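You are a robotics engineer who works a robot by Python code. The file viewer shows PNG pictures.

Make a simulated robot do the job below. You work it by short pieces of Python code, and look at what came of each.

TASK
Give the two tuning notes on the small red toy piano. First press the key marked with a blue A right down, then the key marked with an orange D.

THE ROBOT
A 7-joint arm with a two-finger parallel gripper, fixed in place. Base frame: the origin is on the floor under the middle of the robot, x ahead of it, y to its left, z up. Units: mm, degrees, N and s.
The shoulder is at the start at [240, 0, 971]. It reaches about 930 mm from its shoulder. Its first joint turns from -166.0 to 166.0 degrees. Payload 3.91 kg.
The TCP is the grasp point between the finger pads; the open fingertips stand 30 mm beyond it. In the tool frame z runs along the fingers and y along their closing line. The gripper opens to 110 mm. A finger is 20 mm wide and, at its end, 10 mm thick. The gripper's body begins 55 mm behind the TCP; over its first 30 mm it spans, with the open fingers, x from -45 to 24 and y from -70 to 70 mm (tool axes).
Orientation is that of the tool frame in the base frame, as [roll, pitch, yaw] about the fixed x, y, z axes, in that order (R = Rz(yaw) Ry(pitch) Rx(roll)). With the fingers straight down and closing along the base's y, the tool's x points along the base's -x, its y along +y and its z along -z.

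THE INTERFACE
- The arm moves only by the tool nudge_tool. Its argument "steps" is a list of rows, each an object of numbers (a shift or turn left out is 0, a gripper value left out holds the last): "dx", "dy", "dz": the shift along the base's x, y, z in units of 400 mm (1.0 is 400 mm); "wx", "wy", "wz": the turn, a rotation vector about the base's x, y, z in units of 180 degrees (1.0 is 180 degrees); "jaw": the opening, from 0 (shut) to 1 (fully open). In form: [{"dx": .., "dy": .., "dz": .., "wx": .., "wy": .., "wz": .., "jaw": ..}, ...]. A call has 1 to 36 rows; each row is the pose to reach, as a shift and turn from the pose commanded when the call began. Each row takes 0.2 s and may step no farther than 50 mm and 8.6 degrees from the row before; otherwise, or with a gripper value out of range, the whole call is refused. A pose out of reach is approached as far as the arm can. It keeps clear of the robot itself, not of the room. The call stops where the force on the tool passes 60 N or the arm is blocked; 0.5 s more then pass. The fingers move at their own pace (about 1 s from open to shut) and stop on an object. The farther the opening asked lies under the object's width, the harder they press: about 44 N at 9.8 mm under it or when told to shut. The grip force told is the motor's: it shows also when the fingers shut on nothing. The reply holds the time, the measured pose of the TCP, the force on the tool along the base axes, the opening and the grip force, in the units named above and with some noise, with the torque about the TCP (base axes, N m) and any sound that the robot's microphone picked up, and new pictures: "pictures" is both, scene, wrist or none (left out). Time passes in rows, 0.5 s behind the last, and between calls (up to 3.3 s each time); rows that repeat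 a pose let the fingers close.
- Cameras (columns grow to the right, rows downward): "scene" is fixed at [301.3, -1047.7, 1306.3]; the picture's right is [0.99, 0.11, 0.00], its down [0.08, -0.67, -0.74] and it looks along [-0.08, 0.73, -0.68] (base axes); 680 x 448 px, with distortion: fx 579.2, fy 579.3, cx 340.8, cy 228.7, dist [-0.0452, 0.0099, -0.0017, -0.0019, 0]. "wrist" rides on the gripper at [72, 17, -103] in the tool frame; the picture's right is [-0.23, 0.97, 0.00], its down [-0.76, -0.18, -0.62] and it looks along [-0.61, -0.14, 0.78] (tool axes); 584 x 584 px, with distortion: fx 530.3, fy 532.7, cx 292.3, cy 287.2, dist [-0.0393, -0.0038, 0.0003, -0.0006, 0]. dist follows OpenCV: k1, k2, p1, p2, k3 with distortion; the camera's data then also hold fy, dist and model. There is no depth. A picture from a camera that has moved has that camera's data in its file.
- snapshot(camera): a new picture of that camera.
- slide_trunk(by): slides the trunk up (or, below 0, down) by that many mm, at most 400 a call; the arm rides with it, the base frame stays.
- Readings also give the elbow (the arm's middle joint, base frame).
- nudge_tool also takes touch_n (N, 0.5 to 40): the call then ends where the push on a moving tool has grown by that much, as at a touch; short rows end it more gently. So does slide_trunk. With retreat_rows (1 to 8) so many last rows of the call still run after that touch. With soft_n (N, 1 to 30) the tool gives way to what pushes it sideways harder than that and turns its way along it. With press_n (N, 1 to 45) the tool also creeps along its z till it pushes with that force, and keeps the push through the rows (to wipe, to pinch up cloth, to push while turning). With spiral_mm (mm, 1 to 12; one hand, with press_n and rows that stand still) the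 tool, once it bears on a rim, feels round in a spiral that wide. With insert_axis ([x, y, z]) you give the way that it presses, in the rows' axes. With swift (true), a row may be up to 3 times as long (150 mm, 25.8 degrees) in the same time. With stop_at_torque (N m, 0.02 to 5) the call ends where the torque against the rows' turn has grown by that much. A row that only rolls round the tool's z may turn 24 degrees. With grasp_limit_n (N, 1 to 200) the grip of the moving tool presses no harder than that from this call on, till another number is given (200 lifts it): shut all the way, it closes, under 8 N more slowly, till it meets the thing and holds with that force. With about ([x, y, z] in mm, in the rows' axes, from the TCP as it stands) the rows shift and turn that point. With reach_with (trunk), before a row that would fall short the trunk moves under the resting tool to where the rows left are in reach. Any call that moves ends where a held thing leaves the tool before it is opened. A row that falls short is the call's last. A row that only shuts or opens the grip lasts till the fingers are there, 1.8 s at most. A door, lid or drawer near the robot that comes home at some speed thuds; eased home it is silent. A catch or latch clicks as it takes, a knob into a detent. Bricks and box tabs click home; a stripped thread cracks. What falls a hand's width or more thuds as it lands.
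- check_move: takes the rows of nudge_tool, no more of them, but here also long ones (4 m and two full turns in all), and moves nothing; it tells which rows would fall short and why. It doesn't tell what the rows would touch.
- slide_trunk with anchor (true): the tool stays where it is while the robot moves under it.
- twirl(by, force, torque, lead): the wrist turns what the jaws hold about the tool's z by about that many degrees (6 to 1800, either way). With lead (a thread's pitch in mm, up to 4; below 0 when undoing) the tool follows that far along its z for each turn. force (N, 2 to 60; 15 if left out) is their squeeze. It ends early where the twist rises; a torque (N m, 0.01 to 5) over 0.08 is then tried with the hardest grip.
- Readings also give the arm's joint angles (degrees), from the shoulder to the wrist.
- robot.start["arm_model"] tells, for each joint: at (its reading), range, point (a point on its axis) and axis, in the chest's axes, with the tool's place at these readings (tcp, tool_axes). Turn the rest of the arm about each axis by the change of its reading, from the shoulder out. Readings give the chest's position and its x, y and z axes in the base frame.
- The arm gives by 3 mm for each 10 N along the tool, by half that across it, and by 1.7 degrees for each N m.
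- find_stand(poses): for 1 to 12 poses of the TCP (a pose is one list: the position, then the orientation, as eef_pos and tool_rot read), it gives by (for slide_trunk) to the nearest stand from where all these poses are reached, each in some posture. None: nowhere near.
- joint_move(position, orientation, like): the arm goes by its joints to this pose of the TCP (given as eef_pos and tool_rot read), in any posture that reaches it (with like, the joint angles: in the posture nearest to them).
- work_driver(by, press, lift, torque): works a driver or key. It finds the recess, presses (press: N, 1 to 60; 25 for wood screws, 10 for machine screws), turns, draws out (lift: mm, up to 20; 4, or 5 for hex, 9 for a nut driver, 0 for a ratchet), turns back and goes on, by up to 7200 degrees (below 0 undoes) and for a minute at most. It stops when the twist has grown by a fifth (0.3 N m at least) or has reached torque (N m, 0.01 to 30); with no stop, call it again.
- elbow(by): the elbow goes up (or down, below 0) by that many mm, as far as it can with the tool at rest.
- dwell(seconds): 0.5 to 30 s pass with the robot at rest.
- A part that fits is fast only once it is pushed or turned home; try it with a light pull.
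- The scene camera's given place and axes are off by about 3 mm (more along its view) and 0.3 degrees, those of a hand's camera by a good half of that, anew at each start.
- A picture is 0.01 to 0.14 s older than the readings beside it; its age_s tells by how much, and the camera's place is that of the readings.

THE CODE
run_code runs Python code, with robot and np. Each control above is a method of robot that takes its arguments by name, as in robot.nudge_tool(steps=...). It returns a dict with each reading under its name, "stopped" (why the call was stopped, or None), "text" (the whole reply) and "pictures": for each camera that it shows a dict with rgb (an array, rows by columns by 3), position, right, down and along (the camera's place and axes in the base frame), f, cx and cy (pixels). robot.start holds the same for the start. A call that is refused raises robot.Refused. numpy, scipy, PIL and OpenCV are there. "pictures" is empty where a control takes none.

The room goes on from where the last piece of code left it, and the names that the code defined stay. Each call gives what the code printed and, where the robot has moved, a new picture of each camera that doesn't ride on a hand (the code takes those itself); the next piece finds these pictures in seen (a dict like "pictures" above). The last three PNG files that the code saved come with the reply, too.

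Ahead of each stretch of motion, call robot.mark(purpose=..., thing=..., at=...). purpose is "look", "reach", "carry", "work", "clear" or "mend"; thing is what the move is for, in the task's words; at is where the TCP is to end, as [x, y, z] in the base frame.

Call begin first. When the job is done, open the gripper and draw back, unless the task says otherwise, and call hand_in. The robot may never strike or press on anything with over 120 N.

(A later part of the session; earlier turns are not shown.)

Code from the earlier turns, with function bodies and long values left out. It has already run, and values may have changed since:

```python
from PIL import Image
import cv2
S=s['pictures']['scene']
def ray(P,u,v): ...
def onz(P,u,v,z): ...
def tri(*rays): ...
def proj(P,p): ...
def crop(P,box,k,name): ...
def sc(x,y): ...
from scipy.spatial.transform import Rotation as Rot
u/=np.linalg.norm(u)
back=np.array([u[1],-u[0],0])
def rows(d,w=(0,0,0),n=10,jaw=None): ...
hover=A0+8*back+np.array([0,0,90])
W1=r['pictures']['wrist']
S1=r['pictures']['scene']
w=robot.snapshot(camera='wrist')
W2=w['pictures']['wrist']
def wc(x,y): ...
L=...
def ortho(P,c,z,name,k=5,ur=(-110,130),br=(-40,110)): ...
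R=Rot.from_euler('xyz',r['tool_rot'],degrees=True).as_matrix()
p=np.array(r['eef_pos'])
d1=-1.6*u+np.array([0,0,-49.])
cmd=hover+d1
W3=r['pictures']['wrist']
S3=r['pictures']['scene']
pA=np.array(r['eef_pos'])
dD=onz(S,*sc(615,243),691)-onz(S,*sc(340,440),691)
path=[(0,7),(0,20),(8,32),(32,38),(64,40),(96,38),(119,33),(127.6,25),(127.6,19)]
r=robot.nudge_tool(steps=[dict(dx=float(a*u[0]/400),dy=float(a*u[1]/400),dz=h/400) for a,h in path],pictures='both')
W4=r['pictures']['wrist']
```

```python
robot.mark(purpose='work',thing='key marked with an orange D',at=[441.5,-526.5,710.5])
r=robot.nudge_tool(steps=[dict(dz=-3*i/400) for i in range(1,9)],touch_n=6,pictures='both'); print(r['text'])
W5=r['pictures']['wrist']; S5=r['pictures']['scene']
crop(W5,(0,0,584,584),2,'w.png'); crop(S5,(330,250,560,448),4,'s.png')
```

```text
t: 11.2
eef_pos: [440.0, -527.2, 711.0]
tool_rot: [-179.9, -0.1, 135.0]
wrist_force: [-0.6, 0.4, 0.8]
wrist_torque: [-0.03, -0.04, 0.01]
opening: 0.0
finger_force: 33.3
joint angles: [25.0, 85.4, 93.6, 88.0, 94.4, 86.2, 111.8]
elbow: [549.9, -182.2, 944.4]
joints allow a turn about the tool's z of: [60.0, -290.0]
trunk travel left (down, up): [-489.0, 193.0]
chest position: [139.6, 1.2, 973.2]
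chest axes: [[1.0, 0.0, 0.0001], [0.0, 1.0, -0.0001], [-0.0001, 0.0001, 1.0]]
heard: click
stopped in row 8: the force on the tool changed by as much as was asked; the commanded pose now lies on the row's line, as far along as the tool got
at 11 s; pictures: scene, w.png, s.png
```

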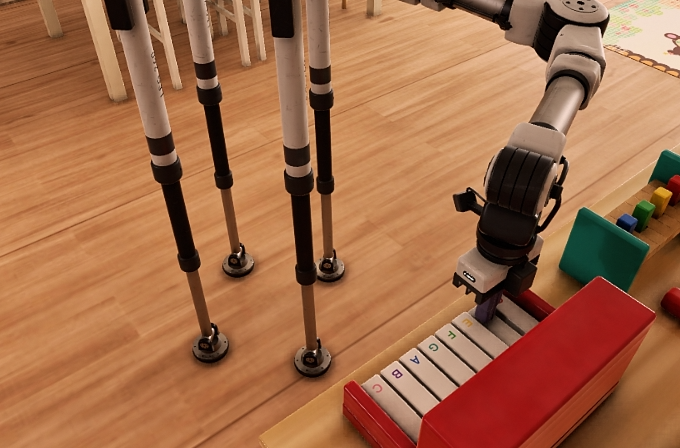

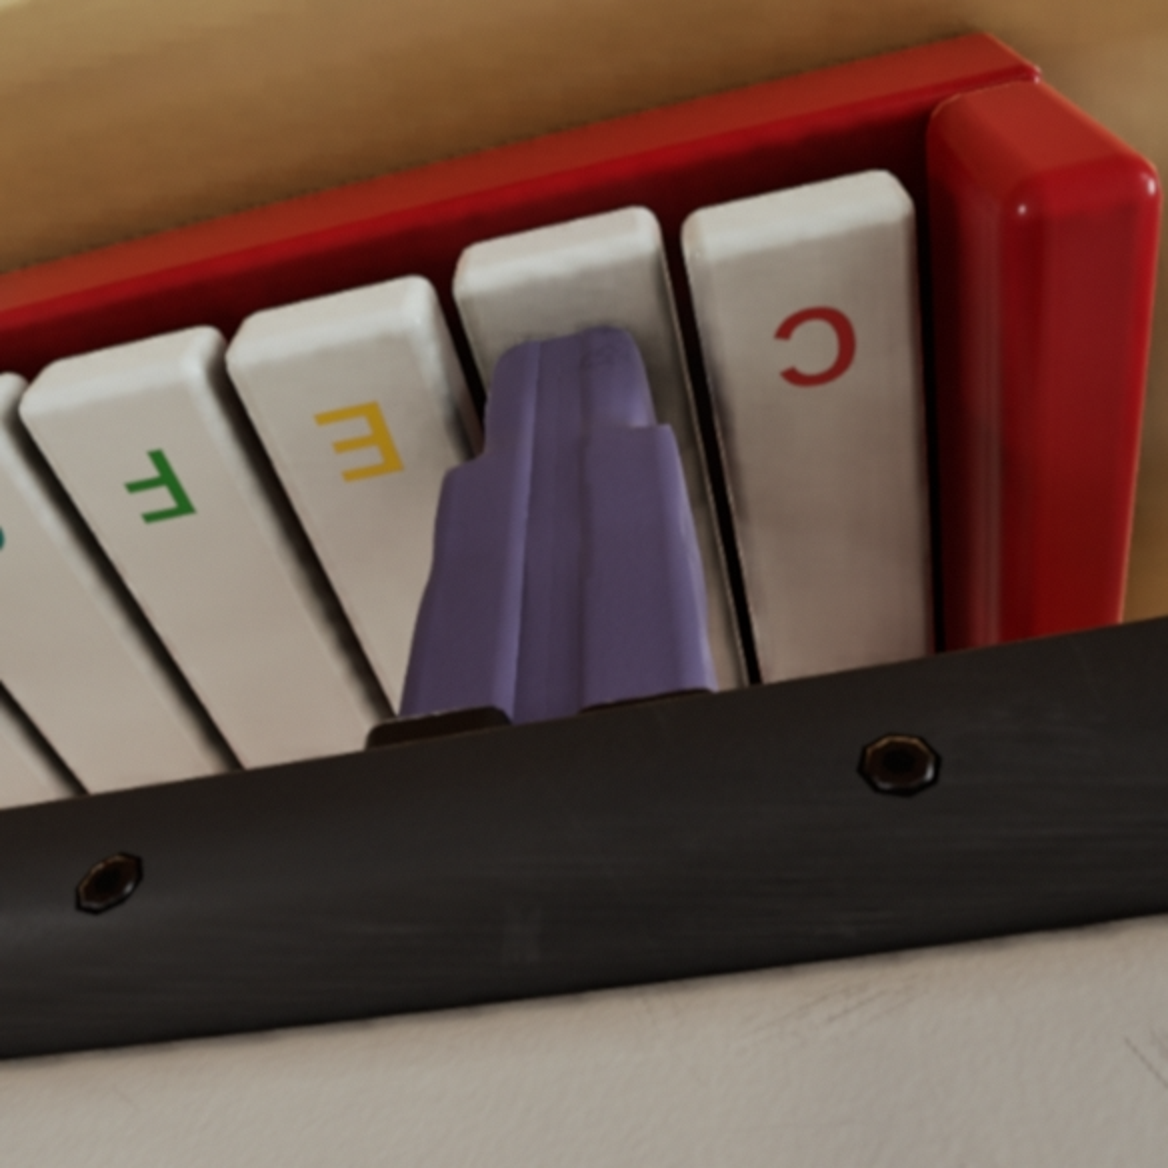

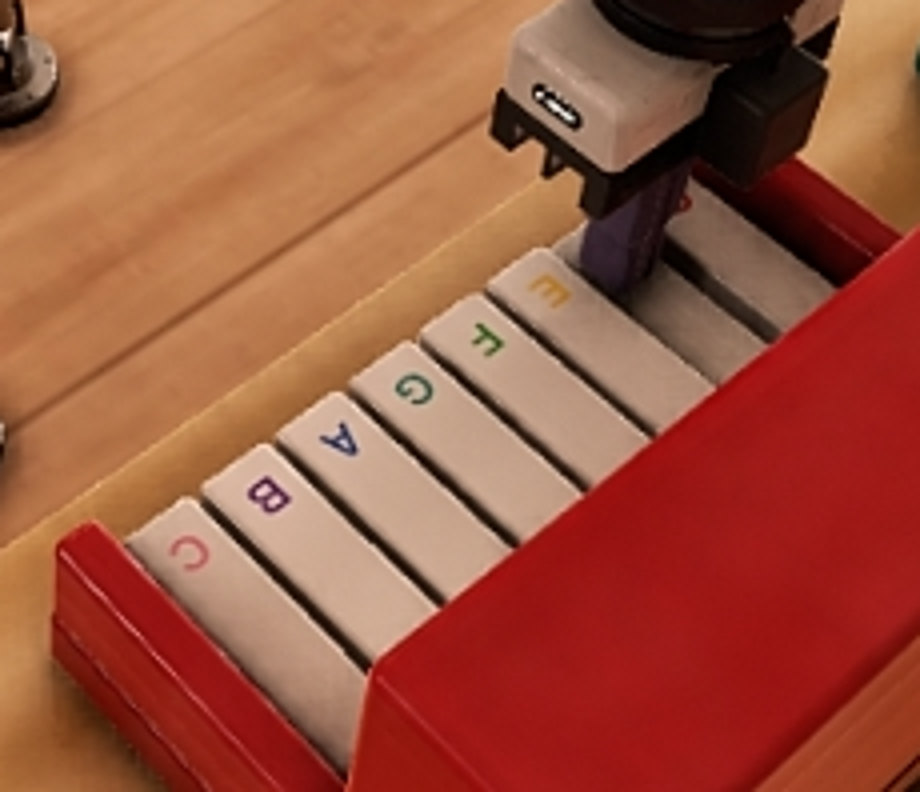

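```python
pD=np.array(r['eef_pos'])
path=[(0,8,0),(0,26,0),(6,55,0),(17,88,0),(31,120,.35),(45,146,.7),(56,163,1),(60,170,1)]
robot.mark(purpose='clear',thing='small red toy piano',at=[float(x) for x in pD-60*back+[0,0,170]])
r=robot.nudge_tool(steps=[dict(dx=float(-a*back[0]/400),dy=float(-a*back[1]/400),dz=h/400,jaw=j) for a,h,j in path],pictures='both'); print(r['text'])
crop(r['pictures']['wrist'],(0,0,584,584),1,'w.png'); crop(r['pictures']['scene'],(330,250,680,448),4,'s.png')
```

```text
t: 13.2
eef_pos: [398.2, -483.5, 882.3]
tool_rot: [179.9, 0.2, 135.0]
wrist_force: [0.6, -0.9, -0.9]
wrist_torque: [0.01, 0.01, 0.0]
opening: 110.0
finger_force: 0.1
joint angles: [21.9, 98.3, 80.8, 98.8, 80.5, 97.7, 103.0]
elbow: [556.0, -166.3, 1032.2]
joints allow a turn about the tool's z of: [70.0, -280.0]
trunk travel left (down, up): [-489.0, 193.0]
chest position: [139.6, 1.2, 973.3]
chest axes: [[1.0, 0.0, 0.0], [0.0, 1.0, 0.0], [0.0, 0.0, 1.0]]
at 13 s; pictures: scene, w.png, s.png
```

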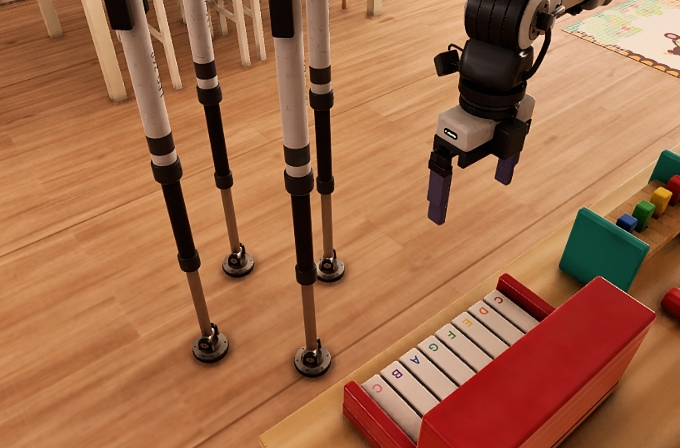

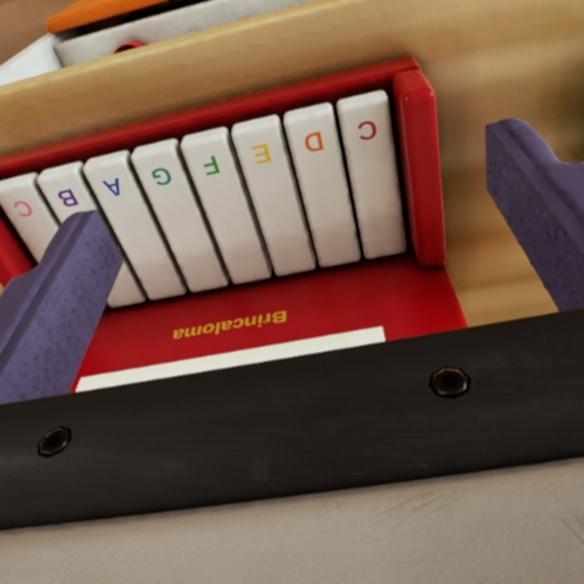

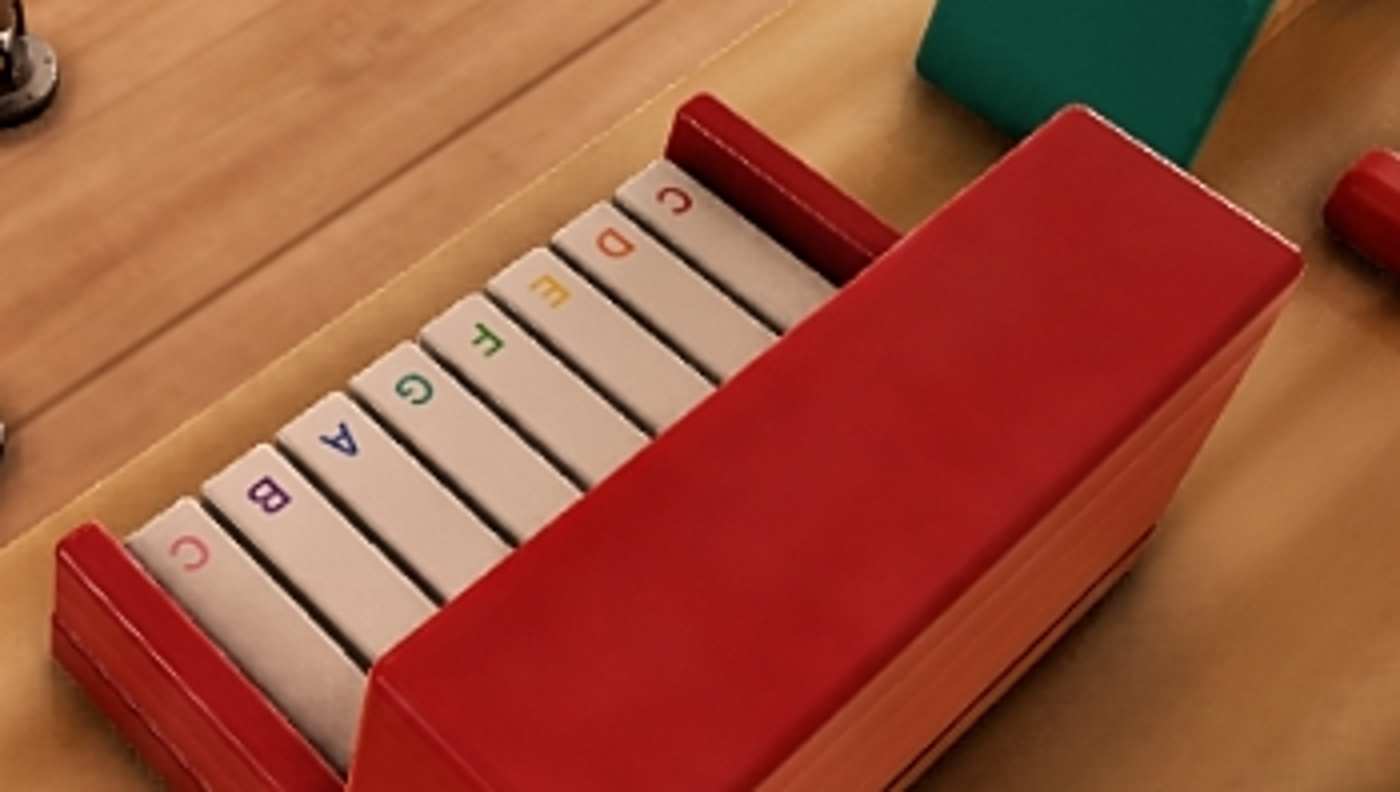

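Request:
hand_in()

```text
Handed in.
```

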